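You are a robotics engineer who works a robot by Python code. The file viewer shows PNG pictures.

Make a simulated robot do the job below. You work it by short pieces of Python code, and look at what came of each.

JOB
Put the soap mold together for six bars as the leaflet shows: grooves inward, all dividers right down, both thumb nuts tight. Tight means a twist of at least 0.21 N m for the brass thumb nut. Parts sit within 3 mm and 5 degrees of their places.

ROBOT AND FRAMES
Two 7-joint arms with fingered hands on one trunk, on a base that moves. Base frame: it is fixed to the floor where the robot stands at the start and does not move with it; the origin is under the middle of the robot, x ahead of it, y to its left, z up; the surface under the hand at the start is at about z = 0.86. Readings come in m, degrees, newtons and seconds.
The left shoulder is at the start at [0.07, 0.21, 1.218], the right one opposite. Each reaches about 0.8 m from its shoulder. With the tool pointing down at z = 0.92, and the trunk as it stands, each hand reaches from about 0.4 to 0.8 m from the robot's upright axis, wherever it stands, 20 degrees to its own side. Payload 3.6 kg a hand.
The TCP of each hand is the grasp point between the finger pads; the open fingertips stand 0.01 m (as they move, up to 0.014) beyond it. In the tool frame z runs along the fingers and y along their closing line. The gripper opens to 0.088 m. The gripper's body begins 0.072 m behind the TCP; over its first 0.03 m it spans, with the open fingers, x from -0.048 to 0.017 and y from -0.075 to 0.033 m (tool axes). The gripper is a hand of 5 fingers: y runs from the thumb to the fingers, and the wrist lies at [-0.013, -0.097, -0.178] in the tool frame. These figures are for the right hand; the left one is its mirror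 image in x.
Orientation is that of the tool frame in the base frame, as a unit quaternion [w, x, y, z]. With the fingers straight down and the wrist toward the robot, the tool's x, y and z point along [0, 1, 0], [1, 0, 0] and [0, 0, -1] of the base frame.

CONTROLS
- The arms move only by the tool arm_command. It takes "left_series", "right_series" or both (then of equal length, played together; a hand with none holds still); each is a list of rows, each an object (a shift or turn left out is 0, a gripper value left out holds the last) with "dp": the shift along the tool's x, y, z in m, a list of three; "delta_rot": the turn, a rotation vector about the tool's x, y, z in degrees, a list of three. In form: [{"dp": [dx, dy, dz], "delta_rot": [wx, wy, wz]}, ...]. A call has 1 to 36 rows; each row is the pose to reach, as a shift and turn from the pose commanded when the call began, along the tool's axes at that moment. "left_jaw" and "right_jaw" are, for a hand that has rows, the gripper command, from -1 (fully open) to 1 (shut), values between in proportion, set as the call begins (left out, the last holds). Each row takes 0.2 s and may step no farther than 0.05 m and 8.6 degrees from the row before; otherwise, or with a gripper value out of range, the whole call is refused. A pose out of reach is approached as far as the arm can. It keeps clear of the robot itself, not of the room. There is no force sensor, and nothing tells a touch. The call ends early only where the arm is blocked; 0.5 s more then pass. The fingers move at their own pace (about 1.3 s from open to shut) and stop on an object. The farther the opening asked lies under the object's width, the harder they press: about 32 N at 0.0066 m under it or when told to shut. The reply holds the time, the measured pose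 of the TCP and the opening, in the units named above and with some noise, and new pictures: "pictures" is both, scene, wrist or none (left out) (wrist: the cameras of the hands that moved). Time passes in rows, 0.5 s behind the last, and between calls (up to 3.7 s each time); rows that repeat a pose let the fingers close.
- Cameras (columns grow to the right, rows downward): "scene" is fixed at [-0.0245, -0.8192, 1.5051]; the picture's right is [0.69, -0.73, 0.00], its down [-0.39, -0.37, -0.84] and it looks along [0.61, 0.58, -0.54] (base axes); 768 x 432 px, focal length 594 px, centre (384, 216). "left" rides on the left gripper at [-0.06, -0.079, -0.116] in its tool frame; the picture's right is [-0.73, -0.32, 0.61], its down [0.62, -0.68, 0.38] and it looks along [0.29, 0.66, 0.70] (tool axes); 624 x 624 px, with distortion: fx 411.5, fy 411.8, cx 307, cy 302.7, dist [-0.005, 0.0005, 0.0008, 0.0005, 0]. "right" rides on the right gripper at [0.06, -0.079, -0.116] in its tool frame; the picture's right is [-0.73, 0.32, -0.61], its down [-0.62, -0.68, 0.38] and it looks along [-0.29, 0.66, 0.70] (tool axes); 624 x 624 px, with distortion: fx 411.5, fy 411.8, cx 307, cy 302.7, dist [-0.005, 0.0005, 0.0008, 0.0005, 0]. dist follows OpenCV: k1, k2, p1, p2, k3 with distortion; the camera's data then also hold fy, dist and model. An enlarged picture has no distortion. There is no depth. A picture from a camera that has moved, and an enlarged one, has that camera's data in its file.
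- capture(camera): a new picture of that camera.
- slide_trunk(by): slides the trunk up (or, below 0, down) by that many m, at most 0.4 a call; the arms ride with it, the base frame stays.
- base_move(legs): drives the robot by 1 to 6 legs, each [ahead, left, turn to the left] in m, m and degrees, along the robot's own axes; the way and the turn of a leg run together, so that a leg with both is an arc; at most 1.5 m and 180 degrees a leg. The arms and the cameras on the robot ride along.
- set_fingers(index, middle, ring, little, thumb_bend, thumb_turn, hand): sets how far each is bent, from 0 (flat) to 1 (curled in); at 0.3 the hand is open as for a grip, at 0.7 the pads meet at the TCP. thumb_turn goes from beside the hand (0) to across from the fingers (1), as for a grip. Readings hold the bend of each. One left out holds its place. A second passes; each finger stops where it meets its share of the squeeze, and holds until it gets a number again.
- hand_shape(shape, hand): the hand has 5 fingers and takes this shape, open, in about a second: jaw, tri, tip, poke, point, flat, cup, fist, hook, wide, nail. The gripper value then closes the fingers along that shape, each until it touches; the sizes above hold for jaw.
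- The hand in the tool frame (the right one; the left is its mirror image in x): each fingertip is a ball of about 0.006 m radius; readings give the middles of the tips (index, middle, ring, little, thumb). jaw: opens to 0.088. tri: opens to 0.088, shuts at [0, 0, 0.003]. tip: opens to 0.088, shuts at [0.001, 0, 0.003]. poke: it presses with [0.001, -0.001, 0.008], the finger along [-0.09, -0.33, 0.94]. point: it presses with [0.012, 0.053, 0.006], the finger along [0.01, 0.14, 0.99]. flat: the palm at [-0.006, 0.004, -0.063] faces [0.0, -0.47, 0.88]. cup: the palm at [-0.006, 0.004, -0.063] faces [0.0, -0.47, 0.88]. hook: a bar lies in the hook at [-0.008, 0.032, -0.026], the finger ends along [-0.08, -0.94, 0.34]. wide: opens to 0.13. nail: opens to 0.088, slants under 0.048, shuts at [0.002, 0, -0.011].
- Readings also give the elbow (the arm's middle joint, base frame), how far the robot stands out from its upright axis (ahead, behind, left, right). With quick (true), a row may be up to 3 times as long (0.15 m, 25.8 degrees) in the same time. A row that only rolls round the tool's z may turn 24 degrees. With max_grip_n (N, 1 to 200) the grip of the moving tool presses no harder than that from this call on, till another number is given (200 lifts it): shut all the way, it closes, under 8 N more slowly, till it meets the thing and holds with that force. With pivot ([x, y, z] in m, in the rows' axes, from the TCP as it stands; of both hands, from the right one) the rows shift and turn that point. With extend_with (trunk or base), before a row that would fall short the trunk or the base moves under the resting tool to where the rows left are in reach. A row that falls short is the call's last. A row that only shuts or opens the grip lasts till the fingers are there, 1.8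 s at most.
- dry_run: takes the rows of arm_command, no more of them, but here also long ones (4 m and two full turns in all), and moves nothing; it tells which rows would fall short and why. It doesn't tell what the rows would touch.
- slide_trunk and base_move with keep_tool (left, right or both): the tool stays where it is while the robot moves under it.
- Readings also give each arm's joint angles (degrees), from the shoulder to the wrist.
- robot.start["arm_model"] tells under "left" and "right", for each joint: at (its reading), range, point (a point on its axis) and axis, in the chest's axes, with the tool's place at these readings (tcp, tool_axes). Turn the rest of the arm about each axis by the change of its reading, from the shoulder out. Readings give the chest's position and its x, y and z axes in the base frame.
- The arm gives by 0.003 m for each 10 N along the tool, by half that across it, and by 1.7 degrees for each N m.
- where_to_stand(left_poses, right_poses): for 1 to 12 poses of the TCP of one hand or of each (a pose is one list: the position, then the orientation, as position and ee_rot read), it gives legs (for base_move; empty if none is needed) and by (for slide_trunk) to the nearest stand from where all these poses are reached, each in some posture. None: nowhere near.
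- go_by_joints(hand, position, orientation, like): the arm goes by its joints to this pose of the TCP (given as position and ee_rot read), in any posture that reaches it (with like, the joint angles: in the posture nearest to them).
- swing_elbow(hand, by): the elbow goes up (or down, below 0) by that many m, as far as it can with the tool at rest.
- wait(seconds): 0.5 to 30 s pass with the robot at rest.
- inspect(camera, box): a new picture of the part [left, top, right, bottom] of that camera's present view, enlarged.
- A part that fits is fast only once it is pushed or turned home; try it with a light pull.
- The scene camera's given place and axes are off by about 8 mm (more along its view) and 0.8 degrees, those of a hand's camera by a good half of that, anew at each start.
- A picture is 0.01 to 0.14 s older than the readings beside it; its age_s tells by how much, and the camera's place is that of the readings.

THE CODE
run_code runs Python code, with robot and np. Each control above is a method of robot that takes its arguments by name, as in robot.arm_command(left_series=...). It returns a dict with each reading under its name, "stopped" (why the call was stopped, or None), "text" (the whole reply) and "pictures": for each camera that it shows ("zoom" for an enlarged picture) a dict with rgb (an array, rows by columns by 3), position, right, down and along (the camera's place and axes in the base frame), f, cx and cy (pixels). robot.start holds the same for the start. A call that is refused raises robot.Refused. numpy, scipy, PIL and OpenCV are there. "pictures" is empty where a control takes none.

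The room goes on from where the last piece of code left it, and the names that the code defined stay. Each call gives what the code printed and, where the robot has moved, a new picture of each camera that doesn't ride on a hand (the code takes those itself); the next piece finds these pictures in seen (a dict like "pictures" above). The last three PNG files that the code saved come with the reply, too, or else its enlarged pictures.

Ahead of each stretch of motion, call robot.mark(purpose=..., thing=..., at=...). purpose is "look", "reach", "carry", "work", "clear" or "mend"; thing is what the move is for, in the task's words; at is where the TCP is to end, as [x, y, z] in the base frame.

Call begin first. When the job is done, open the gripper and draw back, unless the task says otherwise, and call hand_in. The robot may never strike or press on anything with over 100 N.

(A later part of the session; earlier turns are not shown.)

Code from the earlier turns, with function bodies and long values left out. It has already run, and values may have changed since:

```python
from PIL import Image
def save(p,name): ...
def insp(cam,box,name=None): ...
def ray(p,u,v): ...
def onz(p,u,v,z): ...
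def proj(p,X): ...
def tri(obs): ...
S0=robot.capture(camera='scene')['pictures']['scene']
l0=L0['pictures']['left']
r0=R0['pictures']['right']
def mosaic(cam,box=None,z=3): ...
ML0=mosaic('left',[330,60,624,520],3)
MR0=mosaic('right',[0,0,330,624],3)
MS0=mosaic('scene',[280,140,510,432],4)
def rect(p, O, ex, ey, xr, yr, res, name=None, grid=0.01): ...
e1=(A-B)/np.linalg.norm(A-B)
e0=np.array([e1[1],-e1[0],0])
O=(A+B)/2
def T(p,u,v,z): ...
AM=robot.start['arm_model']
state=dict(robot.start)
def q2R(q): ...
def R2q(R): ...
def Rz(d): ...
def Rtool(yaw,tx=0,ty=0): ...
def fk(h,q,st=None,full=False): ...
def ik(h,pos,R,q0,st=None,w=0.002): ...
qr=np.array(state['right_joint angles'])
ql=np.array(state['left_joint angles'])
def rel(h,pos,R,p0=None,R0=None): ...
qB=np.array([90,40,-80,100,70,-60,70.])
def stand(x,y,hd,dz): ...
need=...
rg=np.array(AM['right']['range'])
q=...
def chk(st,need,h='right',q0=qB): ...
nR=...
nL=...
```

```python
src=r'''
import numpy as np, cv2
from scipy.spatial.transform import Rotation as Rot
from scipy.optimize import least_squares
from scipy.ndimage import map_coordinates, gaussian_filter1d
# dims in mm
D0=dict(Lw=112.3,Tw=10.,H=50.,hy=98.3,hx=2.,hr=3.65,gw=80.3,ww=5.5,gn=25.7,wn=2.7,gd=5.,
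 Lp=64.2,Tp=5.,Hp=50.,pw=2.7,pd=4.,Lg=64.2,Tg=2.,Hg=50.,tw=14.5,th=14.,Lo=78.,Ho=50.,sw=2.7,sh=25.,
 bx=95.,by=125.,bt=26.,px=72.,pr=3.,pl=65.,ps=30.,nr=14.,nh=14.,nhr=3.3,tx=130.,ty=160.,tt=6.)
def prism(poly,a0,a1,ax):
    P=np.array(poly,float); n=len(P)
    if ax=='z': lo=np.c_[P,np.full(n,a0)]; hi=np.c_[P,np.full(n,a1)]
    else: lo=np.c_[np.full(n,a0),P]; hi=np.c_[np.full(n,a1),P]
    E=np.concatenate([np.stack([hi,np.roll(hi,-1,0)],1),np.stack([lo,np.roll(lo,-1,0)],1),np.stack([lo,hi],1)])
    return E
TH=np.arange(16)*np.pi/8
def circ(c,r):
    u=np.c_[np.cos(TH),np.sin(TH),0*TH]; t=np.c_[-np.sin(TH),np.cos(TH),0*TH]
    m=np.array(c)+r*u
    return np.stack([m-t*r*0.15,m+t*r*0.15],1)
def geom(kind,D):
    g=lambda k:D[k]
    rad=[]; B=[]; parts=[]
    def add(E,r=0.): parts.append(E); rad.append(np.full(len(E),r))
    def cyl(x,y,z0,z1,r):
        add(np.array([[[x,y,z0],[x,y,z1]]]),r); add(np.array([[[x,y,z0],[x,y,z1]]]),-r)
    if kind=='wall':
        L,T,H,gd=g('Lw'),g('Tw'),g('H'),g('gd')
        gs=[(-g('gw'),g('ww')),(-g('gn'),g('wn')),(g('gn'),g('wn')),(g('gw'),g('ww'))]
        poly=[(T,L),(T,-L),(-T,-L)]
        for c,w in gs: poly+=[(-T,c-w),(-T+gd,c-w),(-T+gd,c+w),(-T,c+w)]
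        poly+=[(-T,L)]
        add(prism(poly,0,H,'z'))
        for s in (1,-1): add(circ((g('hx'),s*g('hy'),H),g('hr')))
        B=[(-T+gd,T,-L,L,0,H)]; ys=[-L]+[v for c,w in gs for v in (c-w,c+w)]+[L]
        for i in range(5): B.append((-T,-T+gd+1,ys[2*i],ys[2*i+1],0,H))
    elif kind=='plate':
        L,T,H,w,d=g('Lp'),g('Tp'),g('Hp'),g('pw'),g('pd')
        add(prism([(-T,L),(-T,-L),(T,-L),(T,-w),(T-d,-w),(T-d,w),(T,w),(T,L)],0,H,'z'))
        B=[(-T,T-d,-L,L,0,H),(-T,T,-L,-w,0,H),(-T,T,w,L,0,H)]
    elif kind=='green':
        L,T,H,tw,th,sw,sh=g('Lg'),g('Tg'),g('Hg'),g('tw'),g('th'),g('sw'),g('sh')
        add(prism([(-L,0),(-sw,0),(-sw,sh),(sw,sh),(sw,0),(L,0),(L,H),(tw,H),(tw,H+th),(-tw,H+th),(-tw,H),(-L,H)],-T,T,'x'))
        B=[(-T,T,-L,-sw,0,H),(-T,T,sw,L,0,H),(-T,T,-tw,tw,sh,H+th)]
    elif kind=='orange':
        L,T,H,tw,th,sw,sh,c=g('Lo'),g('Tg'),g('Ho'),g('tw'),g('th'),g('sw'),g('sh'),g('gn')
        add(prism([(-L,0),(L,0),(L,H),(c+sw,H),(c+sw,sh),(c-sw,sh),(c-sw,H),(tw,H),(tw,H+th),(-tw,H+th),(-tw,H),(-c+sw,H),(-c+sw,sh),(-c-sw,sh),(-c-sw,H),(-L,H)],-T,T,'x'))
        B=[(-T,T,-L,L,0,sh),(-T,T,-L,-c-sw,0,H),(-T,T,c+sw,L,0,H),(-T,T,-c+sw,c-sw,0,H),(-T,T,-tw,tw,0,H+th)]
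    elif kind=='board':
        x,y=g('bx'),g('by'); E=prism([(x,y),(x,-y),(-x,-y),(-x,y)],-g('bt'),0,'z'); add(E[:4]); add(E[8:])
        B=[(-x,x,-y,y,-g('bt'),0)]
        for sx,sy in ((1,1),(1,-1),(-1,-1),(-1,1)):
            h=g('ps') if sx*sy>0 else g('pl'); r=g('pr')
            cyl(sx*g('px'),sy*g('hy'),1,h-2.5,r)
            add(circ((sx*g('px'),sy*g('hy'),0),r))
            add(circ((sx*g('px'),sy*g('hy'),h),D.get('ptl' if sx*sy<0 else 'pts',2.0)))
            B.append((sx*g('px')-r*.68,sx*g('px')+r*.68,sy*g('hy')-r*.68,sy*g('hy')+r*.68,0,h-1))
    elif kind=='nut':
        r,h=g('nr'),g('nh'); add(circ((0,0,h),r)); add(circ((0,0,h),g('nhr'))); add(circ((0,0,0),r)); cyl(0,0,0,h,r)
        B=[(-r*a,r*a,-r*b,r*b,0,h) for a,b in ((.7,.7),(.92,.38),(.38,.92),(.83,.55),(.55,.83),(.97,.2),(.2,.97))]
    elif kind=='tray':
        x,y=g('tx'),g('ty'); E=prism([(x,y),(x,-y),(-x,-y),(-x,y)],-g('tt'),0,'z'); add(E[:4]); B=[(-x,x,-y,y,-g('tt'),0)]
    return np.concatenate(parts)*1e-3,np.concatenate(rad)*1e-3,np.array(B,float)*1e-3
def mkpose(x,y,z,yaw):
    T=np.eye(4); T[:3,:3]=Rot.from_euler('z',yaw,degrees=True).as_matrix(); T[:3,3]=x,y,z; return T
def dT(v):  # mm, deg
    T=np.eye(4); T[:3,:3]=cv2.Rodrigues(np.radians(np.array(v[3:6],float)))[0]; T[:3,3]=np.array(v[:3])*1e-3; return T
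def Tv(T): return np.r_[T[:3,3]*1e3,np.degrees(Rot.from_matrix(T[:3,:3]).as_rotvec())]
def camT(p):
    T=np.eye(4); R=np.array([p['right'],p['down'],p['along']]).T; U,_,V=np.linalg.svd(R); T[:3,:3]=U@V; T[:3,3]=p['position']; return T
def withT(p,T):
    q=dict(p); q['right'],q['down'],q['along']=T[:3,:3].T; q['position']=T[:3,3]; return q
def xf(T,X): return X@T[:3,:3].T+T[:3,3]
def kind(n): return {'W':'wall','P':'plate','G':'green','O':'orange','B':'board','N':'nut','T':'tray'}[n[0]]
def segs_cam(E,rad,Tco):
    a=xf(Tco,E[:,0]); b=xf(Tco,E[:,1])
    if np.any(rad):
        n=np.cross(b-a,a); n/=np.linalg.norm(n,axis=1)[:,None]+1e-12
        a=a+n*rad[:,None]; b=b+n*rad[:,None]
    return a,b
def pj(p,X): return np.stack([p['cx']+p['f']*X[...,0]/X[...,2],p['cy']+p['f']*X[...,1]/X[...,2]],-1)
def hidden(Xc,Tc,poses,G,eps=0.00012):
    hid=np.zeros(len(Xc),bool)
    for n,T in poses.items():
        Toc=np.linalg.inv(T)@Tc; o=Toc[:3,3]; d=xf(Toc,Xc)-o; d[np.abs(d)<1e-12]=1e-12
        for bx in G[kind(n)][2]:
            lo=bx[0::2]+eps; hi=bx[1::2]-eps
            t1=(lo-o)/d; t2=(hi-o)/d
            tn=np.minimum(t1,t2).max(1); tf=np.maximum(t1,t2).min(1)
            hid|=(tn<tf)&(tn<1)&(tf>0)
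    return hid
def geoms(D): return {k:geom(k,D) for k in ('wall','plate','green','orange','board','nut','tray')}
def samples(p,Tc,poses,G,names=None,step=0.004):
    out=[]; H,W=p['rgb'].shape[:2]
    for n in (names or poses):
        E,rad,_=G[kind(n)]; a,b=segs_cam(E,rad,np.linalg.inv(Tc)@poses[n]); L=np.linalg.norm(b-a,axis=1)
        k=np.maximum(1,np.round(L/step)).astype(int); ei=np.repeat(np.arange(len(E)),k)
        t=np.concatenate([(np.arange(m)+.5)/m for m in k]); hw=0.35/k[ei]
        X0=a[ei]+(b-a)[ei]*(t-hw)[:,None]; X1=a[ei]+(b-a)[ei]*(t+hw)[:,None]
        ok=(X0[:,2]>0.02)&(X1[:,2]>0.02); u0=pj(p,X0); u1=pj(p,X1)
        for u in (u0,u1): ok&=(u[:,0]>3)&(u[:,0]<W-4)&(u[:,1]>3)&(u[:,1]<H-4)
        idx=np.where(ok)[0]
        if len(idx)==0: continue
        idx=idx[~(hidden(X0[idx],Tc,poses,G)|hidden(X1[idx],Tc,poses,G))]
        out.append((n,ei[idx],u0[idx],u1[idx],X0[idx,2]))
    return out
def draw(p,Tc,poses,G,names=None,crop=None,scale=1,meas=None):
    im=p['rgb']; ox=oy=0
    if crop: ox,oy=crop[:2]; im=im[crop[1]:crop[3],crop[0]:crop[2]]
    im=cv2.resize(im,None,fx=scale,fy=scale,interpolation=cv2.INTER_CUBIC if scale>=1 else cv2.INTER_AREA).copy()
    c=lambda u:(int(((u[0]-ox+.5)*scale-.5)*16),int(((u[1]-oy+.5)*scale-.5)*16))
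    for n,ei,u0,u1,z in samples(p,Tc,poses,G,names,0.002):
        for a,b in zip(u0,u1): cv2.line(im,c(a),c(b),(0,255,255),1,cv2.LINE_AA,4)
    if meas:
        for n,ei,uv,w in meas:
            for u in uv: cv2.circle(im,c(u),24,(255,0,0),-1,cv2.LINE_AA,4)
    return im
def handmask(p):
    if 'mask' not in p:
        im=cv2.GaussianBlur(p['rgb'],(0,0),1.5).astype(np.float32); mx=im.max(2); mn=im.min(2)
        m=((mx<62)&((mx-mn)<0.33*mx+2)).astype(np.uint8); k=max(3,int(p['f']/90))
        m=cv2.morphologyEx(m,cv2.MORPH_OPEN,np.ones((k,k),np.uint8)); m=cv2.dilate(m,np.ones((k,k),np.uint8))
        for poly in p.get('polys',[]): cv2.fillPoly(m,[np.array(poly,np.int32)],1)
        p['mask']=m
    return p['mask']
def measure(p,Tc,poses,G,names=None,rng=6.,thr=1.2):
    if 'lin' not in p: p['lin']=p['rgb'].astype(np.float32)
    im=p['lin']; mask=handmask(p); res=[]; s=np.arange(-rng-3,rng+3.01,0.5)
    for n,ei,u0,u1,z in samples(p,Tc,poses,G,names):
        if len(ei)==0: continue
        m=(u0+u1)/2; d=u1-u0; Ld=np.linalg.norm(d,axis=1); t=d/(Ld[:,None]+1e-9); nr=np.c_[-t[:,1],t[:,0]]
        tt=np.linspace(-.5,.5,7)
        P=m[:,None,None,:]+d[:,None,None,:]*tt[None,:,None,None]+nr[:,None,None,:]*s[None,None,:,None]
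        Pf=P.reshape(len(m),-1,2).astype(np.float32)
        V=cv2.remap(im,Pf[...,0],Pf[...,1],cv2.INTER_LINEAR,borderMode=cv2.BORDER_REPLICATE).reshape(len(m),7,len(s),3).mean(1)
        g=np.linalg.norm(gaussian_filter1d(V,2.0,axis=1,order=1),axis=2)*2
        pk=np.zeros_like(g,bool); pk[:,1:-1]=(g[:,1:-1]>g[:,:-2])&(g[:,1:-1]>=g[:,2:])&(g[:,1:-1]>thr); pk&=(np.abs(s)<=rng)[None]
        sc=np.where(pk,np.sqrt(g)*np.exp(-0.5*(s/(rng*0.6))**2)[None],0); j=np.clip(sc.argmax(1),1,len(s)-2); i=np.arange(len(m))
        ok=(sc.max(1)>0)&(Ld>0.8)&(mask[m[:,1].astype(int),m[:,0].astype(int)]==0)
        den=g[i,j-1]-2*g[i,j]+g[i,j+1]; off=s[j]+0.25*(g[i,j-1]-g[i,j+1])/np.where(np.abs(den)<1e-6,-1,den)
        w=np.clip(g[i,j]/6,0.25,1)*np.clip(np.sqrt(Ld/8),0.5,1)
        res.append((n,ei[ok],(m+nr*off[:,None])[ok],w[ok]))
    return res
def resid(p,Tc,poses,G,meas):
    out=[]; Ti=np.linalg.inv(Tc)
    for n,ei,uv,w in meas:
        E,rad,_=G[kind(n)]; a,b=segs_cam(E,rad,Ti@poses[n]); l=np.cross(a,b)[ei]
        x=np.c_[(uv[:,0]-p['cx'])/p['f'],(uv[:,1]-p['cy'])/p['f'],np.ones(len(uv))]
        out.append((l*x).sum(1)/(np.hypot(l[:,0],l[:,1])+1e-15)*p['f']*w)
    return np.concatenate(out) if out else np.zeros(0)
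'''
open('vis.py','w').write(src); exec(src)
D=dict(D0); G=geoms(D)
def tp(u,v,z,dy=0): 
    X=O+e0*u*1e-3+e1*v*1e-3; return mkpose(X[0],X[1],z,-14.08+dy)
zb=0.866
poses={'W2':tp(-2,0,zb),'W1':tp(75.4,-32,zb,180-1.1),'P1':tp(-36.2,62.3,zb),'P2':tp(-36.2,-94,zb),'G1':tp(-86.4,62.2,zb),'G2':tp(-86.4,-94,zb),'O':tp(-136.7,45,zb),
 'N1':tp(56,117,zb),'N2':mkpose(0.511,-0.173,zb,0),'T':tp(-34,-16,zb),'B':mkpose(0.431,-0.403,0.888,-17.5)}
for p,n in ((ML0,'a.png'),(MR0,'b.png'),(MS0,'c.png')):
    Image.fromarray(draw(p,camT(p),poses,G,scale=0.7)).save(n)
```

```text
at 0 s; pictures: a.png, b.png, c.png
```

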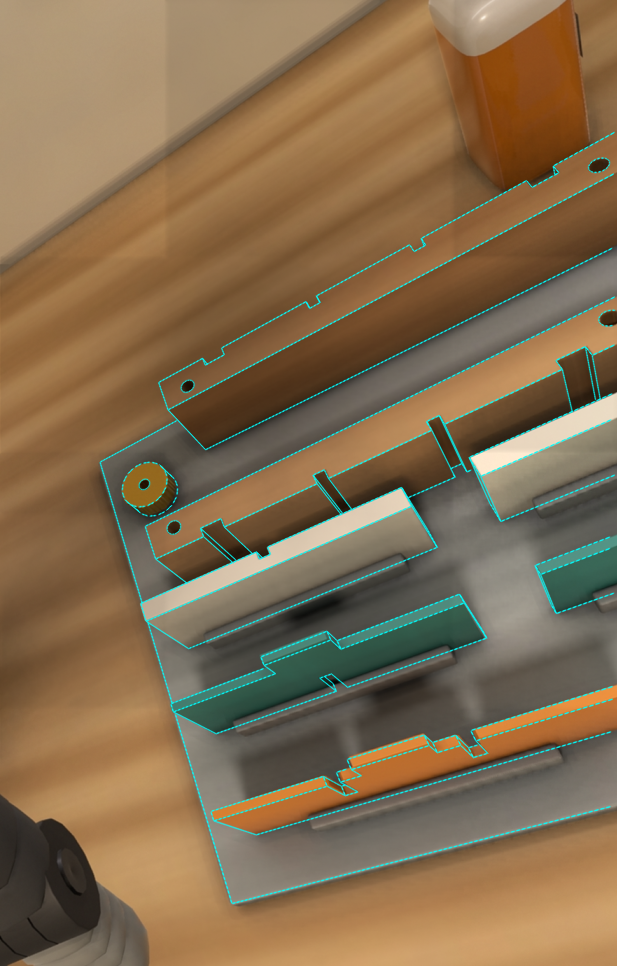

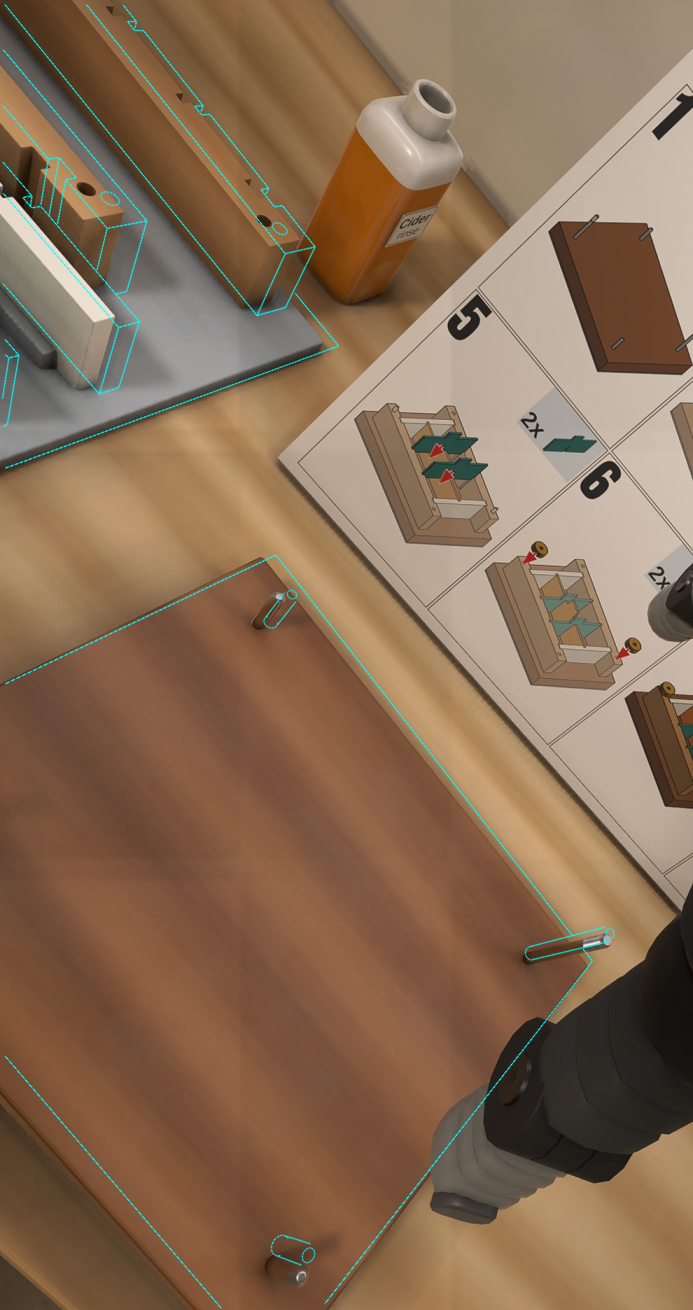

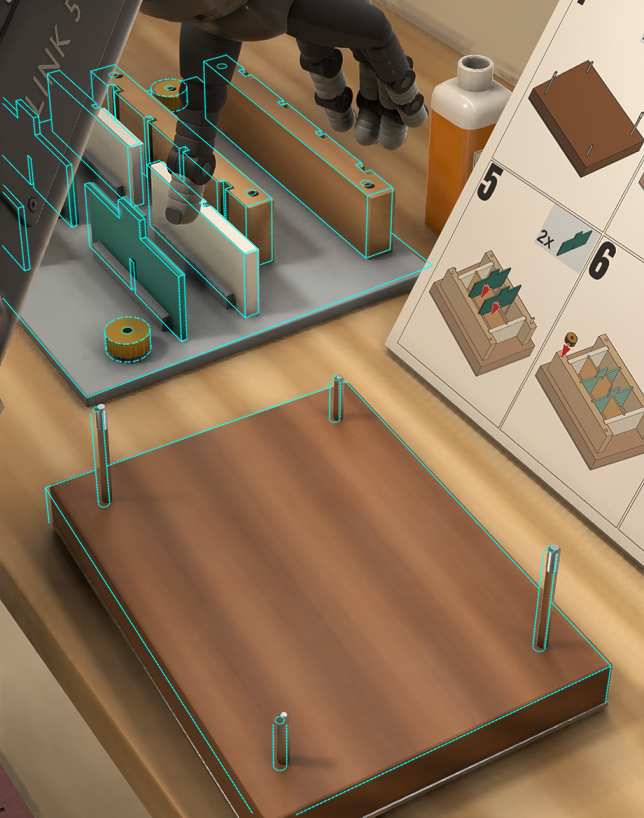

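```python
src2=r'''
class BA:
    def __init__(s): s.v={}; s.prior={}; s.views={}
    def set(s,k,val,sig,mu=None):
        s.v[k]=np.atleast_1d(np.array(val,float)); s.prior[k]=(s.v[k].copy() if mu is None else np.atleast_1d(np.array(mu,float)),np.broadcast_to(np.array(sig,float),s.v[k].shape).copy())
    def D(s): return {k[2:]:float(v[0]) for k,v in s.v.items() if k.startswith('d:')}
    def pose(s,key):
        n=key.split('@')[0]
        if 'o:'+key in s.v:
            x,y,yaw=s.v['o:'+key]; z=s.v['zB' if n=='B' else 'zT'][0]
            return mkpose(x*1e-3,y*1e-3,z*1e-3,yaw)
        base,T0=s.attach[key]
        return (s.pose(base) if base else np.eye(4))@T0@dT(s.v['f:'+key])
    def cam(s,vn):
        V=s.views[vn]; p=V['p']; T=camT(p)
        if p['cam']!='scene':
            M=MOUNT[p['cam']]; T=T@np.linalg.inv(M)@dT(s.v['n:'+vn])@M
        return T@dT(s.v['m:'+p['cam']])
    def poses(s,vn): return {k.split('@')[0]:s.pose(k) for k in s.views[vn]['objs']}
    def add(s,vn,p,objs,use=None,pts=None,sig=(0.8,0.8,0.8,0.12,0.12,0.12)):
        s.views[vn]=dict(p=p,objs=list(objs),use=use,pts=pts or [],meas=[])
        if p['cam']!='scene': s.set('n:'+vn,np.zeros(6),sig)
    def remeasure(s,vns,rng):
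        G=geoms(s.D())
        for vn in vns:
            V=s.views[vn]; V['meas']=measure(V['p'],s.cam(vn),s.poses(vn),G,V['use'],rng)
    def vres(s,vn,G,D):
        V=s.views[vn]; Tc=s.cam(vn); P=s.poses(vn); r=[resid(V['p'],Tc,P,G,V['meas'])/V.get('sig',1.0)]
        for n,fx,uv in V['pts']:
            X=np.array(eval(fx,{},D),float)*1e-3
            r.append((pj(V['p'],xf(np.linalg.inv(Tc)@P[n],X))-np.array(uv))*V.get('pw',1.0))
        return np.concatenate(r)
    def solve(s,vns,keys,iters=4,c=1.0,verbose=False):
        keys=[k for k in keys if k in s.v]; sizes=[len(s.v[k]) for k in keys]
        mu=np.concatenate([s.prior[k][0] for k in keys]); sg=np.concatenate([s.prior[k][1] for k in keys])
        for it in range(iters):
            D=s.D(); G=geoms(D); r0={vn:s.vres(vn,G,D) for vn in vns}; r=np.concatenate([r0[vn] for vn in vns]); J=[]
            for k in keys:
                for i in range(len(s.v[k])):
                    s.v[k][i]+=1e-3
                    if k.startswith('d:'): D1=s.D(); G1=geoms(D1)
                    else: D1,G1=D,G
                    col=[]
                    for vn in vns:
                        V=s.views[vn]
                        skip=(k[:2]=='n:' and k[2:]!=vn) or (k[:2]=='m:' and k[2:]!=V['p']['cam']) or (k[:2] in('o:','f:') and k[2:] not in V['objs'])
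                        col.append(np.zeros(len(r0[vn])) if skip else (s.vres(vn,G1,D1)-r0[vn])/1e-3)
                    J.append(np.concatenate(col)); s.v[k][i]-=1e-3
            J=np.array(J).T; x=np.concatenate([s.v[k] for k in keys]); dx=np.zeros(len(x))
            for inner in range(6):
                rr=r+J@dx; w=1/(1+(rr/c)**2)
                A=(J*w[:,None]).T@J+np.diag(1/sg**2); dx=np.linalg.solve(A,-(J*w[:,None]).T@r-(x-mu)/sg**2)
            sd=np.sqrt(np.diag(np.linalg.inv(A))); o=0; s.sd={}
            for k,m in zip(keys,sizes): s.v[k]+=dx[o:o+m]; s.sd[k]=sd[o:o+m]; o+=m
            if np.abs(dx).max()<0.01: break
        D=s.D(); G=geoms(D); out={}
        for vn in vns:
            r=s.vres(vn,G,D); out[vn]=(len(r),round(float(np.median(np.abs(r))),2) if len(r) else 0,round(float(np.mean(np.abs(r)<1)),2) if len(r) else 0)
        return out
    def show(s,vn,name,crop=None,scale=1,names=None,dots=False):
        V=s.views[vn]; im=draw(V['p'],s.cam(vn),s.poses(vn),geoms(s.D()),names,crop,scale,V['meas'] if dots else None)
        if name: Image.fromarray(im).save(name)
        return im
    def pic(s,vn): return withT(s.views[vn]['p'],s.cam(vn))
'''
open('ba.py','w').write(src2); exec(src2)
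def mount(pos,r,d,a): return camT(dict(position=pos,right=r,down=d,along=a))
MOUNT={'left':mount([-0.06,-0.079,-0.116],[-0.7257,-0.3236,0.6072],[0.6236,-0.6817,0.3825],[0.2902,0.6563,0.6964]),
       'right':mount([0.06,-0.079,-0.116],[-0.7257,0.3236,-0.6072],[-0.6236,-0.6817,0.3825],[-0.2902,0.6563,0.6964])}
for h,p in (('left',l0),('right',r0)):
    T=np.eye(4); T[:3,:3]=q2R(state[h+'_ee_rot']); T[:3,3]=state[h+'_position']; print(Tv(np.linalg.inv(T)@camT(p)@np.linalg.inv(MOUNT[h])))
ba=BA(); ba.attach={}
for k,v in dict(D0,ptl=2.2,pts=1.5).items(): ba.set('d:'+k,v,5 if k in('bx','by','bt','pl','ps','Lo','tx','ty','px') else 2)
ba.set('zT',866,4); ba.set('zB',888,6)
for n,T in poses.items(): ba.set('o:'+n,[T[0,3]*1e3,T[1,3]*1e3,np.degrees(np.arctan2(T[1,0],T[0,0]))],[20,20,5 if n[0]!='N' else 0.01])
ba.set('m:scene',np.zeros(6),[5,5,10,.6,.6,.6]); ba.set('m:left',np.zeros(6),[3,3,5,.4,.4,.4]); ba.set('m:right',np.zeros(6),[3,3,5,.4,.4,.4])
ALL=list(poses)
ba.add('L0',ML0,ALL,pts=[('W2','(hx,hy,H)',(248,753)),('W2','(hx,-hy,H)',(871,454)),('W1','(hx,-hy,H)',(268,551)),('W1','(hx,hy,H)',(855,236)),('T','(tx,ty,0)',(142,661)),('T','(-tx,ty,0)',(330,1290)),('N1','(0,0,nh)',(206,692)),('P1','(Tp,-Lp,Hp)',(575,698)),('P1','(-Tp,-Lp,0)',(620,783)),('P2','(Tp,Lp,Hp)',(672,654)),('G2','(Tg,Lg,Hg)',(766,808)),('G1','(Tg,-Lg,Hg)',(657,851)),('G1','(Tg,Lg,Hg)',(245,1006)),('P1','(Tp,Lp,Hp)',(201,862)),('O','(Tg,Lo,Ho)',(304,1160)),('O','(Tg,tw,Ho+th)',(499,1082)),('O','(Tg,-tw,Ho+th)',(608,1048))])
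ba.add('R0',MR0,ALL,pts=[('W2','(hx,-hy,H)',(123,270)),('W1','(hx,hy,H)',(377,316)),('T','(tx,-ty,0)',(462,491)),('P2','(Tp,-Lp,Hp)',(163,452)),('P2','(-Tp,-Lp,Hp)',(134,464)),('P2','(-Tp,-Lp,0)',(111,556)),
  ('B','(bx,by,0)',(375,796)),('B','(bx,-by,0)',(839,1381)),('B','(px,hy,ps)',(399,853)),('B','(px,-hy,pl)',(866,1343)),('B','(-px,-hy,ps)',(430,1823)),('B','(px,hy,0)',(370,891)),('B','(px,-hy,0)',(757,1369)),('B','(-px,-hy,0)',(395,1808))])
ba.add('S0',MS0,ALL,pts=[('W2','(hx,-hy,H)',(361,277)),('W2','(hx,hy,H)',(169,109)),('W1','(hx,hy,H)',(528,265)),('N1','(0,0,nh)',(246,126)),('N2','(0,0,nh)',(182,472)),('T','(-tx,-ty,0)',(125,567)),('P2','(Tp,-Lp,Hp)',(369,358)),('G2','(Tg,-Lg,Hg)',(266,391)),('G2','(-Tg,Lg,Hg)',(127,263)),
  ('B','(bx,by,0)',(498,547)),('B','(bx,-by,0)',(874,950)),('B','(-bx,by,0)',(73,693)),('B','(px,hy,ps)',(484,538)),('B','(px,-hy,pl)',(792,782)),('B','(-px,-hy,ps)',(405,1020)),('B','(-px,hy,pl)',(144,580)),('B','(px,hy,0)',(484,597)),('B','(px,-hy,0)',(775,920)),('B','(-px,-hy,0)',(405,1087)),('B','(-px,hy,0)',(153,714))])
MS0['polys']=[[(0,0),(200,0),(0,520)],[(200,0),(620,0),(620,210),(480,210),(410,60),(345,60),(300,320),(230,320),(255,30)]]
MR0['polys']=[[(610,1620),(750,1440),(990,1250),(990,1650),(700,1760),(610,1740)]]
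vs=['L0','R0','S0']
print(ba.solve(vs,list(ba.v),8,c=30)); print(ba.solve(vs,list(ba.v),8,c=3))
for rng in (5,3,2.5):
    ba.remeasure(vs,rng); print(ba.solve(vs,list(ba.v),3,c=0.7))
print({k:round(v,2) for k,v in ba.D().items()})
for k in ba.v:
    if not k.startswith('d:'): print(k,np.round(ba.v[k],2),np.round(ba.sd[k],2))
ba.show('L0','a.png',crop=[100,150,882,1320]); ba.show('R0','b.png',scale=.8); ba.show('S0','c.png');
```

```text
[ 1.5544 -0.3865 -2.0685 -0.1512 -0.0774 -0.056 ]
[-0.3667 -0.1857 -0.9593 -0.115   0.0029 -0.0449]
{'L0': (34, 0.17, 0.88), 'R0': (28, 0.61, 0.68), 'S0': (40, 0.33, 0.85)}
{'L0': (34, 0.15, 0.88), 'R0': (28, 0.5, 0.71), 'S0': (40, 0.25, 0.88)}
{'L0': (1258, 0.14, 0.91), 'R0': (677, 0.17, 0.87), 'S0': (1355, 0.14, 0.92)}
{'L0': (1232, 0.13, 0.95), 'R0': (674, 0.17, 0.91), 'S0': (1343, 0.13, 0.93)}
{'L0': (1224, 0.12, 0.95), 'R0': (670, 0.17, 0.93), 'S0': (1332, 0.13, 0.94)}
{'Lw': 112.04, 'Tw': 9.9, 'H': 49.88, 'hy': 98.18, 'hx': 1.99, 'hr': 3.56, 'gw': 80.12, 'ww': 5.57, 'gn': 25.67, 'wn': 2.78, 'gd': 4.98, 'Lp': 64.01, 'Tp': 4.95, 'Hp': 49.88, 'pw': 2.75, 'pd': 3.96, 'Lg': 63.8, 'Tg': 1.92, 'Hg': 50.06, 'tw': 13.94, 'th': 16.13, 'Lo': 79.14, 'Ho': 45.5, 'sw': 2.62, 'sh': 25.38, 'bx': 94.28, 'by': 124.27, 'bt': 26.0, 'px': 72.09, 'pr': 2.71, 'pl': 64.76, 'ps': 30.81, 'nr': 14.1, 'nh': 15.49, 'nhr': 3.24, 'tx': 129.65, 'ty': 160.13, 'tt': 6.0, 'ptl': 2.0, 'pts': 1.32}
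zT [866.73] [2.43]
zB [889.96] [2.37]
o:W2 [656.64 -61.38 -13.97] [2.72 2.39 0.21]
o:W1 [ 723.9  -111.55  165.06] [2.83 2.45 0.21]
o:P1 [638.94   7.51 -14.13] [2.77 2.49 0.22]
o:P2 [ 600.81 -143.87  -14.18] [2.53 2.22 0.22]
o:G1 [590.43  19.95 -14.18] [2.7  2.45 0.22]
o:G2 [ 552.32 -131.46  -14.11] [2.46 2.17 0.22]
o:O [538.71  15.08 -14.15] [2.62 2.39 0.21]
o:N1 [739.47  37.25 -14.08] [3.06 2.72 0.01]
o:N2 [ 504.54 -176.3     0.  ] [2.39 2.11 0.01]
o:T [621.07 -69.26 -14.13] [2.64 2.33 0.21]
o:B [ 428.81 -406.71  -17.01] [2.36 2.23 0.21]
m:scene [ 0.62  7.04 -5.31  0.34 -0.21 -0.62] [3.22 1.97 4.77 0.03 0.18 0.12]
m:left [-1.47  2.67 -0.85  0.1   0.54 -0.13] [2.25 2.15 2.6  0.17 0.14 0.18]
m:right [ 2.32 -2.38  5.73 -0.54  0.21 -0.09] [2.07 2.09 2.53 0.17 0.14 0.18]
n:L0 [ 0.19 -0.11 -0.01  0.02 -0.05  0.02] [0.79 0.79 0.79 0.11 0.11 0.12]
n:R0 [-0.06  0.26 -0.06  0.04 -0.03  0.04] [0.79 0.79 0.79 0.11 0.11 0.12]
at 0 s; pictures: a.png, b.png, c.png
```

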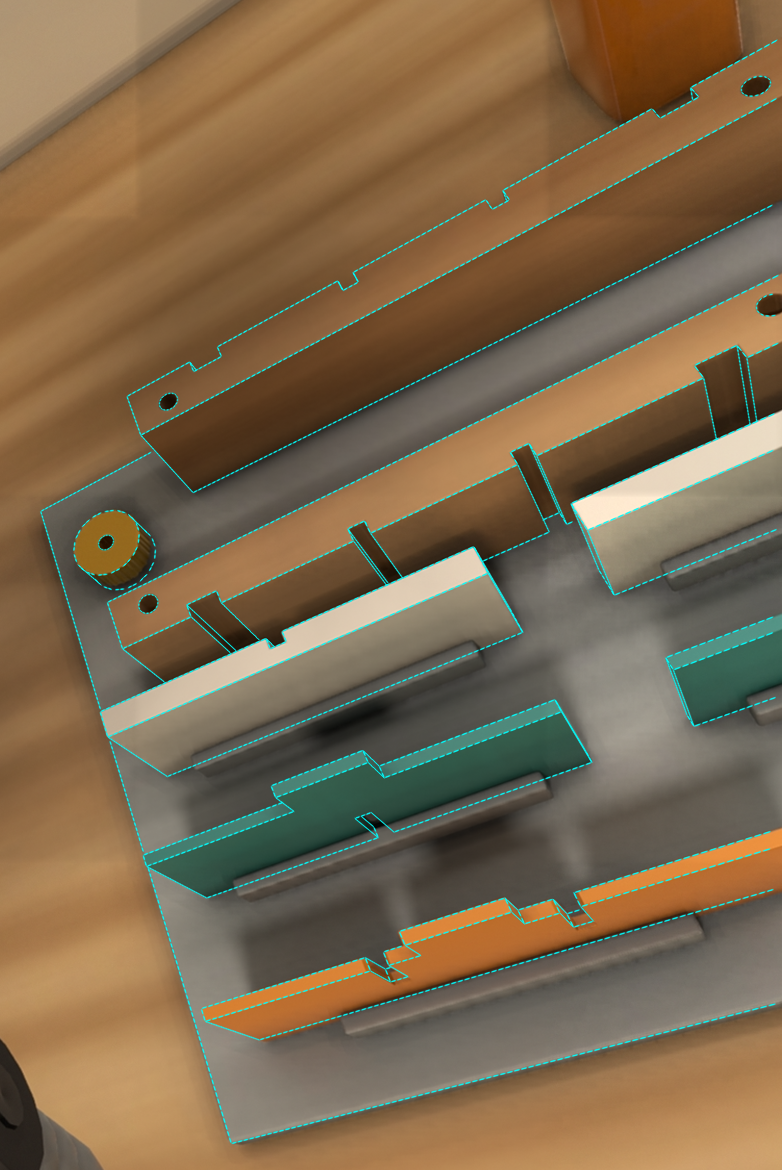

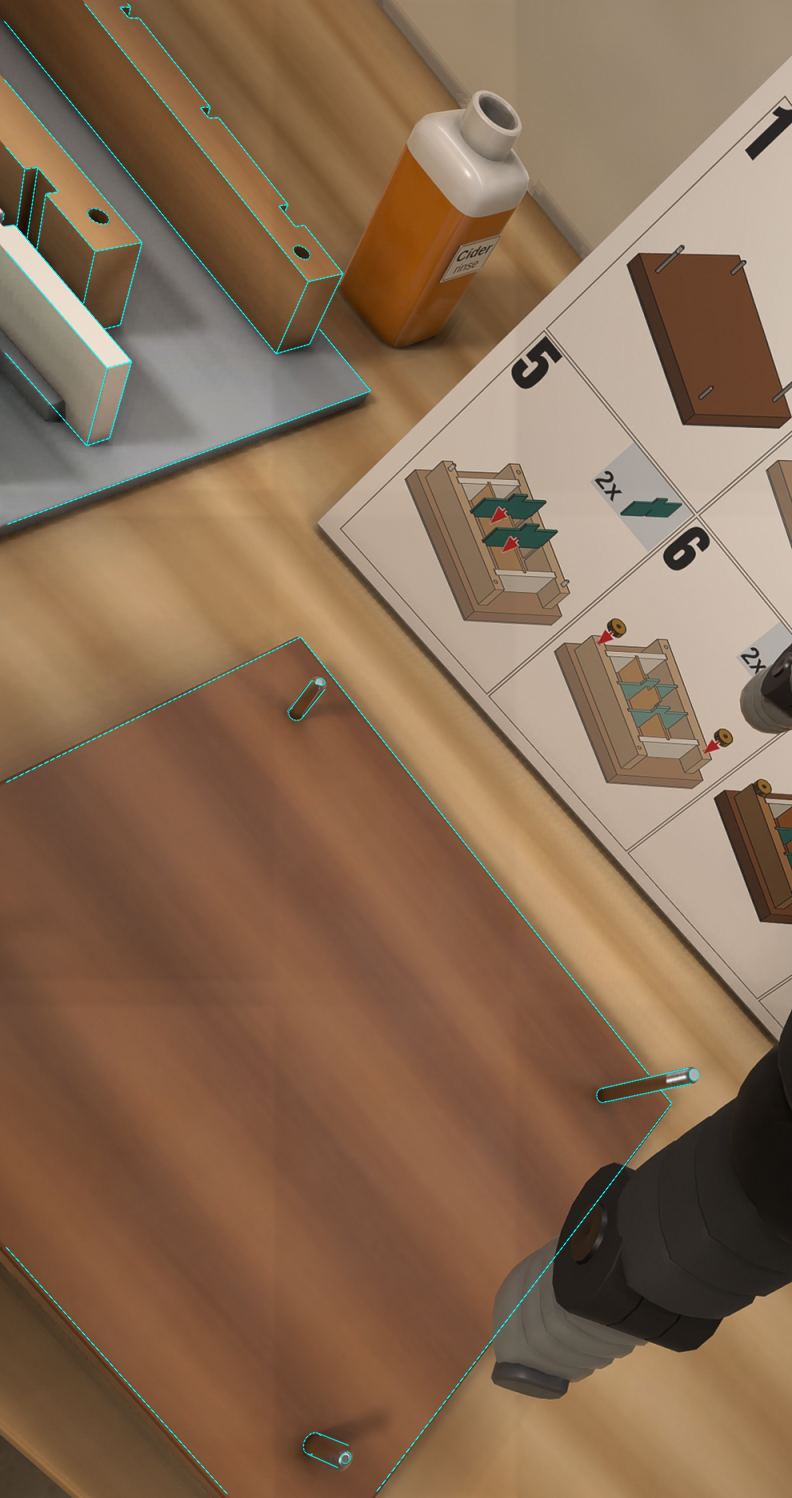

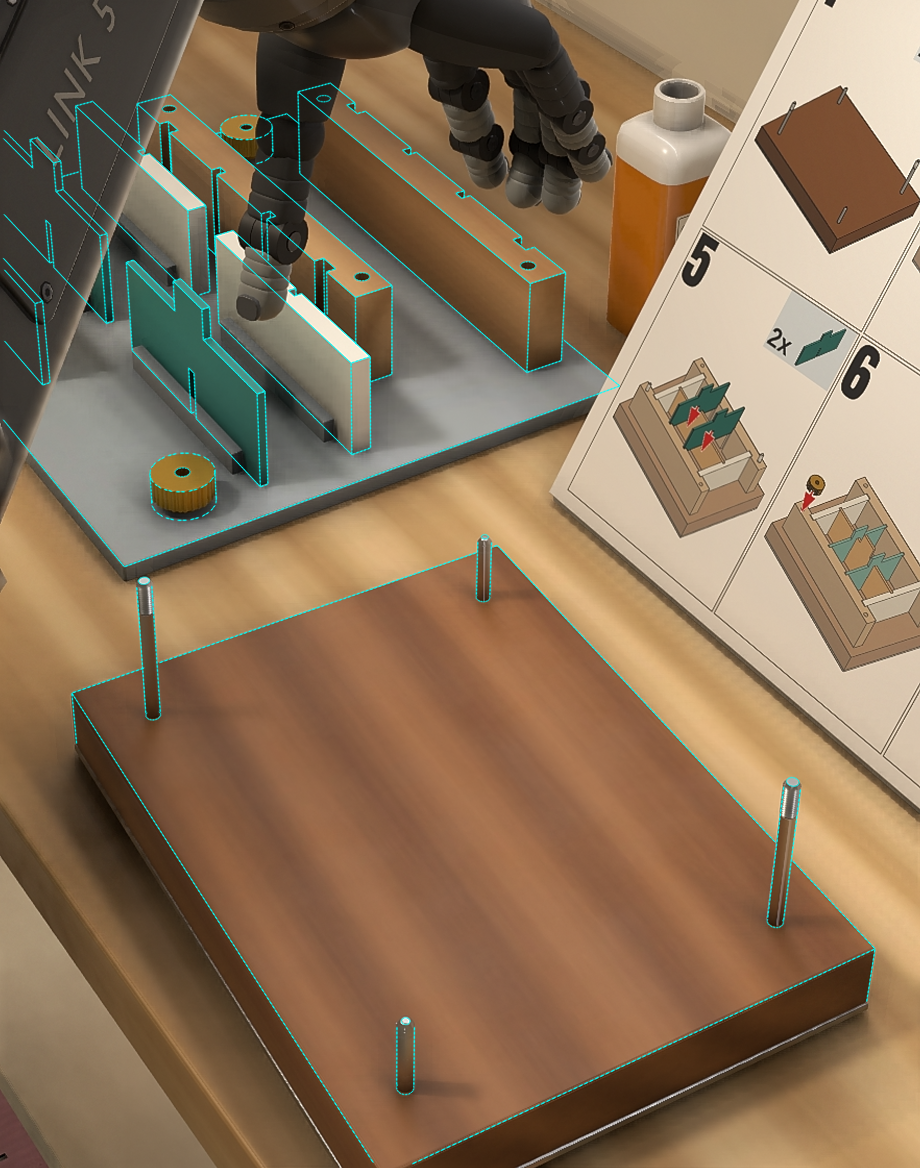

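```python
from scipy.interpolate import PchipInterpolator
def mkT(pos,R):
    T=np.eye(4); T[:3,:3]=R; T[:3,3]=pos; return T
def readT(h,st=None):
    st=st or state; return mkT(st[h+'_position'],q2R(st[h+'_ee_rot']))
def toolT(p): return camT(p)@np.linalg.inv(MOUNT[p['cam']])
cur={'left':toolT(l0),'right':toolT(r0)}
def upd(r):
    for k,v in r.items():
        if k not in('pictures','text'): state[k]=v
    if r.get('stopped'): print('STOPPED:',r['stopped'])
def path(T0,wps,v=0.035,w=7.,n=None,ease=True):
    Ts=[T0]+list(wps)
    rv=[np.zeros(3)]
    for T in wps: rv.append(Rot.from_matrix(T0[:3,:3].T@T[:3,:3]).as_rotvec())
    Y=np.array([np.r_[T[:3,3],r] for T,r in zip(Ts,rv)])
    c=[max(np.linalg.norm(Y[i+1,:3]-Y[i,:3])/v,np.degrees(np.linalg.norm(Y[i+1,3:]-Y[i,3:]))/w,1e-3) for i in range(len(wps))]
    s=np.r_[0,np.cumsum(c)]; f=PchipInterpolator(s,Y) if len(wps)>1 else (lambda x:Y[0]+(Y[1]-Y[0])*(np.array(x)/s[-1])[:,None])
    N=n or max(1,int(np.ceil(s[-1]*(1.15 if ease else 1))))
    while True:
        t=np.arange(1,N+1)/N
        if ease and N>2: t=0.55*t+0.45*(0.5-0.5*np.cos(np.pi*t))
        out=[mkT(y[:3],T0[:3,:3]@Rot.from_rotvec(y[3:]).as_matrix()) for y in f(t*s[-1])]
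        st=[Tv(np.linalg.inv(a)@b) for a,b in zip([T0]+out[:-1],out)]
        if max(np.linalg.norm(x[:3]) for x in st)<49 and max(np.linalg.norm(x[3:]) for x in st)<8.5: return out
        N+=1
def rows(T0,Ts):
    out=[]
    for T in Ts:
        v=Tv(np.linalg.inv(T0)@T); out.append({'dp':[float(x)*1e-3 for x in v[:3]],'delta_rot':[float(x) for x in v[3:]]})
    return out
def dry(h,wps,**k):
    r=robot.dry_run(**{h+'_series':rows(cur[h],path(cur[h],wps,**k))}); print(r['text'].split('\n')[0])
def info(h):
    T=readT(h); print(h,'pos',np.round(T[:3,3],4),'vs aim',np.round(Tv(np.linalg.inv(cur[h])@T),1),'open',state[h+'_opening'],'q',state[h+'_joint angles'],'trunk',round(state['chest position'][2]-1.2179,3),'t',state['time_s'])
def run(h,Ts,jaw=None,**kw):
    a={h+'_series':rows(cur[h],Ts)}
    if jaw is not None: a[h+'_jaw']=float(jaw)
    r=robot.arm_command(**a,**kw); upd(r); cur[h]=Ts[-1].copy(); info(h)
    if r.get('stopped'): print(r['text']); cur[h]=readT(h)
    return r
def move(h,wps,jaw=None,v=0.035,w=7.,n=None,ease=True,**kw): return run(h,path(cur[h],wps,v,w,n,ease),jaw,**kw)
def jawfor(o): return 1-2*o/0.088
def up(T,dz): T=T.copy(); T[2,3]+=dz; return T
def mark(p,thing,T): robot.mark(purpose=p,thing=thing,at=[float(x) for x in (T[:3,3] if np.ndim(T)==2 else T)])
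def grasp(Tobj,x,y,z,flip=False):
    return Tobj@mkT(np.array([x,y,z])*1e-3,Rtool(180 if flip else 0))
Lpark=mkT([0.47,0.29,1.15],Rtool(-45)); dry('left',[Lpark])
gW2=grasp(ba.pose('W2'),0,-14,36); pre=up(gW2,0.085); print(pre)
for q0 in (qB,[70,30,-80,80,60,-70,70],[80,20,-100,80,60,-70,80]):
    q,e,a=ik('right',pre[:3,3],pre[:3,:3],np.array(q0,float)); print(np.round(q),e,a)
for t in np.linspace(0,1,11):
    p,R,P=fk('right',qr+(q-qr)*t,full=True); print(np.round(p,3),np.round(R[:,2],2),'elbow',np.round(P[3],2),'wrist',np.round(P[5],2))
```

```text
Traceback (most recent call last):
  File "code16", line 8, in <module>
    cur={'left':toolT(l0),'right':toolT(r0)}
                ~~~~~^^^^
  File "code16", line 7, in toolT
    def toolT(p): return camT(p)@np.linalg.inv(MOUNT[p['cam']])
                                                     ~^^^^^^^
KeyError: 'cam'
at 0 s; pictures: none, as the robot has not moved
```

```python
cur={'left':toolT(ML0),'right':toolT(MR0)}
def upd(r):
    for k,v in r.items():
        if k not in('pictures','text'): state[k]=v
    if r.get('stopped'): print('STOPPED:',r['stopped'])
def path(T0,wps,v=0.035,w=7.,n=None,ease=True):
    Ts=[T0]+list(wps)
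    rv=[np.zeros(3)]
    for T in wps: rv.append(Rot.from_matrix(T0[:3,:3].T@T[:3,:3]).as_rotvec())
    Y=np.array([np.r_[T[:3,3],r] for T,r in zip(Ts,rv)])
    c=[max(np.linalg.norm(Y[i+1,:3]-Y[i,:3])/v,np.degrees(np.linalg.norm(Y[i+1,3:]-Y[i,3:]))/w,1e-3) for i in range(len(wps))]
    s=np.r_[0,np.cumsum(c)]; f=PchipInterpolator(s,Y) if len(wps)>1 else (lambda x:Y[0]+(Y[1]-Y[0])*(np.array(x)/s[-1])[:,None])
    N=n or max(1,int(np.ceil(s[-1]*(1.15 if ease else 1))))
    while True:
        t=np.arange(1,N+1)/N
        if ease and N>2: t=0.55*t+0.45*(0.5-0.5*np.cos(np.pi*t))
        out=[mkT(y[:3],T0[:3,:3]@Rot.from_rotvec(y[3:]).as_matrix()) for y in f(t*s[-1])]
        st=[Tv(np.linalg.inv(a)@b) for a,b in zip([T0]+out[:-1],out)]
        if max(np.linalg.norm(x[:3]) for x in st)<49 and max(np.linalg.norm(x[3:]) for x in st)<8.5: return out
        N+=1
def rows(T0,Ts):
    out=[]
    for T in Ts:
        v=Tv(np.linalg.inv(T0)@T); out.append({'dp':[float(x)*1e-3 for x in v[:3]],'delta_rot':[float(x) for x in v[3:]]})
    return out
def dry(h,wps,**k):
    r=robot.dry_run(**{h+'_series':rows(cur[h],path(cur[h],wps,**k))}); print(r['text'].split('\n')[0])
def info(h):
    T=readT(h); print(h,'pos',np.round(T[:3,3],4),'vs aim',np.round(Tv(np.linalg.inv(cur[h])@T),1),'open',state[h+'_opening'],'q',state[h+'_joint angles'],'trunk',round(state['chest position'][2]-1.2179,3),'t',state['time_s'])
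def run(h,Ts,jaw=None,**kw):
    a={h+'_series':rows(cur[h],Ts)}
    if jaw is not None: a[h+'_jaw']=float(jaw)
    r=robot.arm_command(**a,**kw); upd(r); cur[h]=Ts[-1].copy(); info(h)
    if r.get('stopped'): print(r['text']); cur[h]=readT(h)
    return r
def move(h,wps,jaw=None,v=0.035,w=7.,n=None,ease=True,**kw): return run(h,path(cur[h],wps,v,w,n,ease),jaw,**kw)
def jawfor(o): return 1-2*o/0.088
def up(T,dz): T=T.copy(); T[2,3]+=dz; return T
def mark(p,thing,T): robot.mark(purpose=p,thing=thing,at=[float(x) for x in (T[:3,3] if np.ndim(T)==2 else T)])
def grasp(Tobj,x,y,z,flip=False):
    return Tobj@mkT(np.array([x,y,z])*1e-3,Rtool(180 if flip else 0))
Lpark=mkT([0.47,0.29,1.15],Rtool(-45)); dry('left',[Lpark])
gW2=grasp(ba.pose('W2'),0,-14,36); pre=up(gW2,0.085); print(pre)
for q0 in (qB,[70,30,-80,80,60,-70,70],[80,20,-100,80,60,-70,80]):
    q,e,a=ik('right',pre[:3,3],pre[:3,:3],np.array(q0,float)); print(np.round(q),e,a)
for t in np.linspace(0,1,11):
    p,R,P=fk('right',qr+(q-qr)*t,full=True); print(np.round(p,3),np.round(R[:,2],2),'elbow',np.round(P[3],2),'wrist',np.round(P[5],2))
```

```text
every row is in reach
[[ 0.2414  0.9704  0.      0.6533]
 [ 0.9704 -0.2414  0.     -0.075 ]
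 [ 0.      0.     -1.      0.9877]
 [ 0.      0.      0.      1.    ]]
[  98.   17. -113.   75.   64.  -63.   84.] 3.1419996584133636e-07 0.00024687583679385906
[  98.   17. -113.   75.   64.  -63.   84.] 3.1452962047921635e-07 0.00024682127858069257
[  98.   17. -113.   75.   64.  -63.   84.] 3.143168876065644e-07 0.00024685906279999
[ 0.398 -0.403  1.15 ] [ 0. -0. -1.] elbow [ 0.06 -0.52  1.2 ] wrist [ 0.3  -0.42  1.33]
[ 0.401 -0.431  1.109] [-0.01  0.2  -0.98] elbow [ 0.04 -0.51  1.17] wrist [ 0.31 -0.46  1.29]
[ 0.415 -0.431  1.057] [-0.01  0.41 -0.91] elbow [ 0.05 -0.5   1.12] wrist [ 0.32 -0.48  1.23]
[ 0.441 -0.397  1.006] [-0.02  0.58 -0.81] elbow [ 0.07 -0.49  1.08] wrist [ 0.35 -0.48  1.17]
[ 0.477 -0.333  0.967] [-0.07  0.71 -0.71] elbow [ 0.12 -0.46  1.05] wrist [ 0.4  -0.44  1.12]
[ 0.511 -0.248  0.945] [-0.16  0.76 -0.63] elbow [ 0.17 -0.44  1.03] wrist [ 0.45 -0.37  1.09]
[ 0.536 -0.158  0.938] [-0.25  0.74 -0.63] elbow [ 0.23 -0.41  1.04] wrist [ 0.49 -0.29  1.09]
[ 0.551 -0.084  0.937] [-0.32  0.64 -0.69] elbow [ 0.29 -0.37  1.07] wrist [ 0.52 -0.2   1.1 ]
[ 0.567 -0.04   0.937] [-0.32  0.48 -0.82] elbow [ 0.33 -0.34  1.12] wrist [ 0.53 -0.13  1.12]
[ 0.599 -0.037  0.947] [-0.21  0.26 -0.94] elbow [ 0.36 -0.31  1.18] wrist [ 0.54 -0.08  1.14]
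[ 0.653 -0.075  0.988] [ 0.  0. -1.] elbow [ 0.37 -0.27  1.25] wrist [ 0.56 -0.06  1.17]
at 0 s; pictures: scene
```

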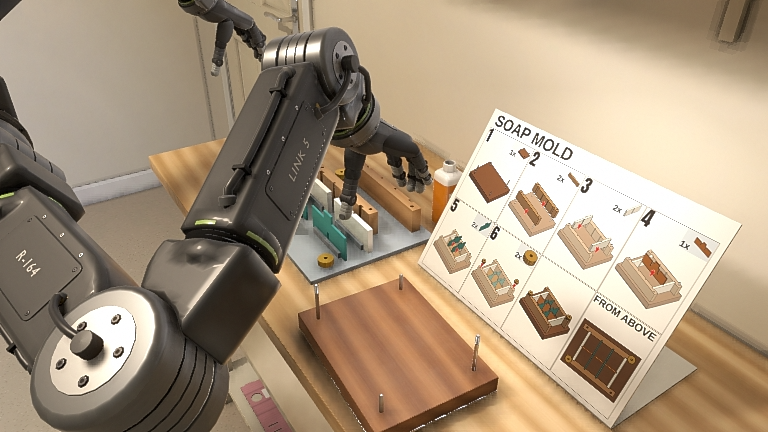

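```python
for mid in (mkT([0.48,-0.34,1.11],Rtool(-6)),mkT([0.50,-0.30,1.10],Rtool(-8))):
    q,e,a=ik('right',mid[:3,3],mid[:3,:3],qB); print(np.round(q),e,a)
    for t in np.linspace(0,1,7):
        p,R,P=fk('right',qr+(q-qr)*t,full=True); print(np.round(p,3),np.round(R[:,2],2),'elbow',np.round(P[3],2),'wrist',np.round(P[5],2))
```

```text
[110.  81. -98. 121.  72. -73.  49.] 1.0024329807917394e-06 0.0004994499024732046
[ 0.398 -0.403  1.15 ] [ 0. -0. -1.] elbow [ 0.06 -0.52  1.2 ] wrist [ 0.3  -0.42  1.33]
[ 0.415 -0.385  1.132] [ 0.    0.08 -1.  ] elbow [ 0.07 -0.52  1.19] wrist [ 0.32 -0.41  1.31]
[ 0.434 -0.361  1.12 ] [-0.    0.13 -0.99] elbow [ 0.1  -0.52  1.18] wrist [ 0.34 -0.4   1.3 ]
[ 0.451 -0.338  1.113] [-0.01  0.13 -0.99] elbow [ 0.12 -0.51  1.18] wrist [ 0.36 -0.37  1.29]
[ 0.465 -0.324  1.11 ] [-0.01  0.11 -0.99] elbow [ 0.14 -0.51  1.2 ] wrist [ 0.37 -0.36  1.29]
[ 0.475 -0.324  1.109] [-0.01  0.06 -1.  ] elbow [ 0.15 -0.51  1.22] wrist [ 0.38 -0.34  1.29]
[ 0.48 -0.34  1.11] [ 0.  0. -1.] elbow [ 0.15 -0.51  1.24] wrist [ 0.38 -0.34  1.29]
[ 116.   72. -108.  120.   69.  -71.   60.] 8.991311336859376e-07 0.0004277101078398812
[ 0.398 -0.403  1.15 ] [ 0. -0. -1.] elbow [ 0.06 -0.52  1.2 ] wrist [ 0.3  -0.42  1.33]
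[ 0.415 -0.386  1.125] [-0.    0.12 -0.99] elbow [ 0.07 -0.52  1.18] wrist [ 0.32 -0.41  1.3 ]
[ 0.437 -0.353  1.106] [-0.01  0.21 -0.98] elbow [ 0.1  -0.51  1.16] wrist [ 0.34 -0.4   1.28]
[ 0.46  -0.313  1.096] [-0.03  0.24 -0.97] elbow [ 0.13 -0.51  1.16] wrist [ 0.37 -0.36  1.27]
[ 0.478 -0.281  1.093] [-0.04  0.21 -0.98] elbow [ 0.17 -0.5   1.18] wrist [ 0.39 -0.33  1.27]
[ 0.491 -0.274  1.094] [-0.03  0.12 -0.99] elbow [ 0.19 -0.5   1.22] wrist [ 0.4  -0.3   1.27]
[ 0.5 -0.3  1.1] [ 0.  0. -1.] elbow [ 0.18 -0.49  1.26] wrist [ 0.4  -0.3   1.28]
at 0 s; pictures: none, as the robot has not moved
```

```python
mark('clear','left hand out of the way of the walls',Lpark)
move('left',[Lpark],v=0.04)
mark('reach','side wall',gW2)
mid=mkT([0.50,-0.30,1.10],Rtool(-8))
r=robot.go_by_joints(hand='right',position=[0.50,-0.30,1.10],orientation=R2q(mid[:3,:3]),like=[105,70,-98,120,68,-70,60]); upd(r); cur['right']=mid; info('right')
MR1=mosaic('right',None,3); ML1=mosaic('left',None,3); MS1=mosaic('scene',[230,130,510,432],4)
ba.add('R1',MR1,ALL); ba.add('L1',ML1,ALL); ba.add('S1',MS1,ALL)
ba.show('R1','a.png',scale=.5); ba.show('L1','b.png',scale=.5); ba.show('S1','c.png',scale=.7);
```

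```text
left pos [0.4695 0.2899 1.1484] vs aim [-0.4 -0.3  1.6 -0.1 -0.  -0. ] open 0.0877 q [115.1, 77.2, -98.1, 110.5, 108.2, -66.8, -11.4] trunk 0.001 t 3.0
right pos [ 0.5007 -0.3007  1.0997] vs aim [-0.6  0.8  0.3  0.2 -0.2  0.2] open 0.0878 q [99.7, 72.9, -89.4, 120.6, 66.5, -76.5, 58.1] trunk 0.001 t 7.8
at 8 s; pictures: scene, a.png, b.png, c.png
```

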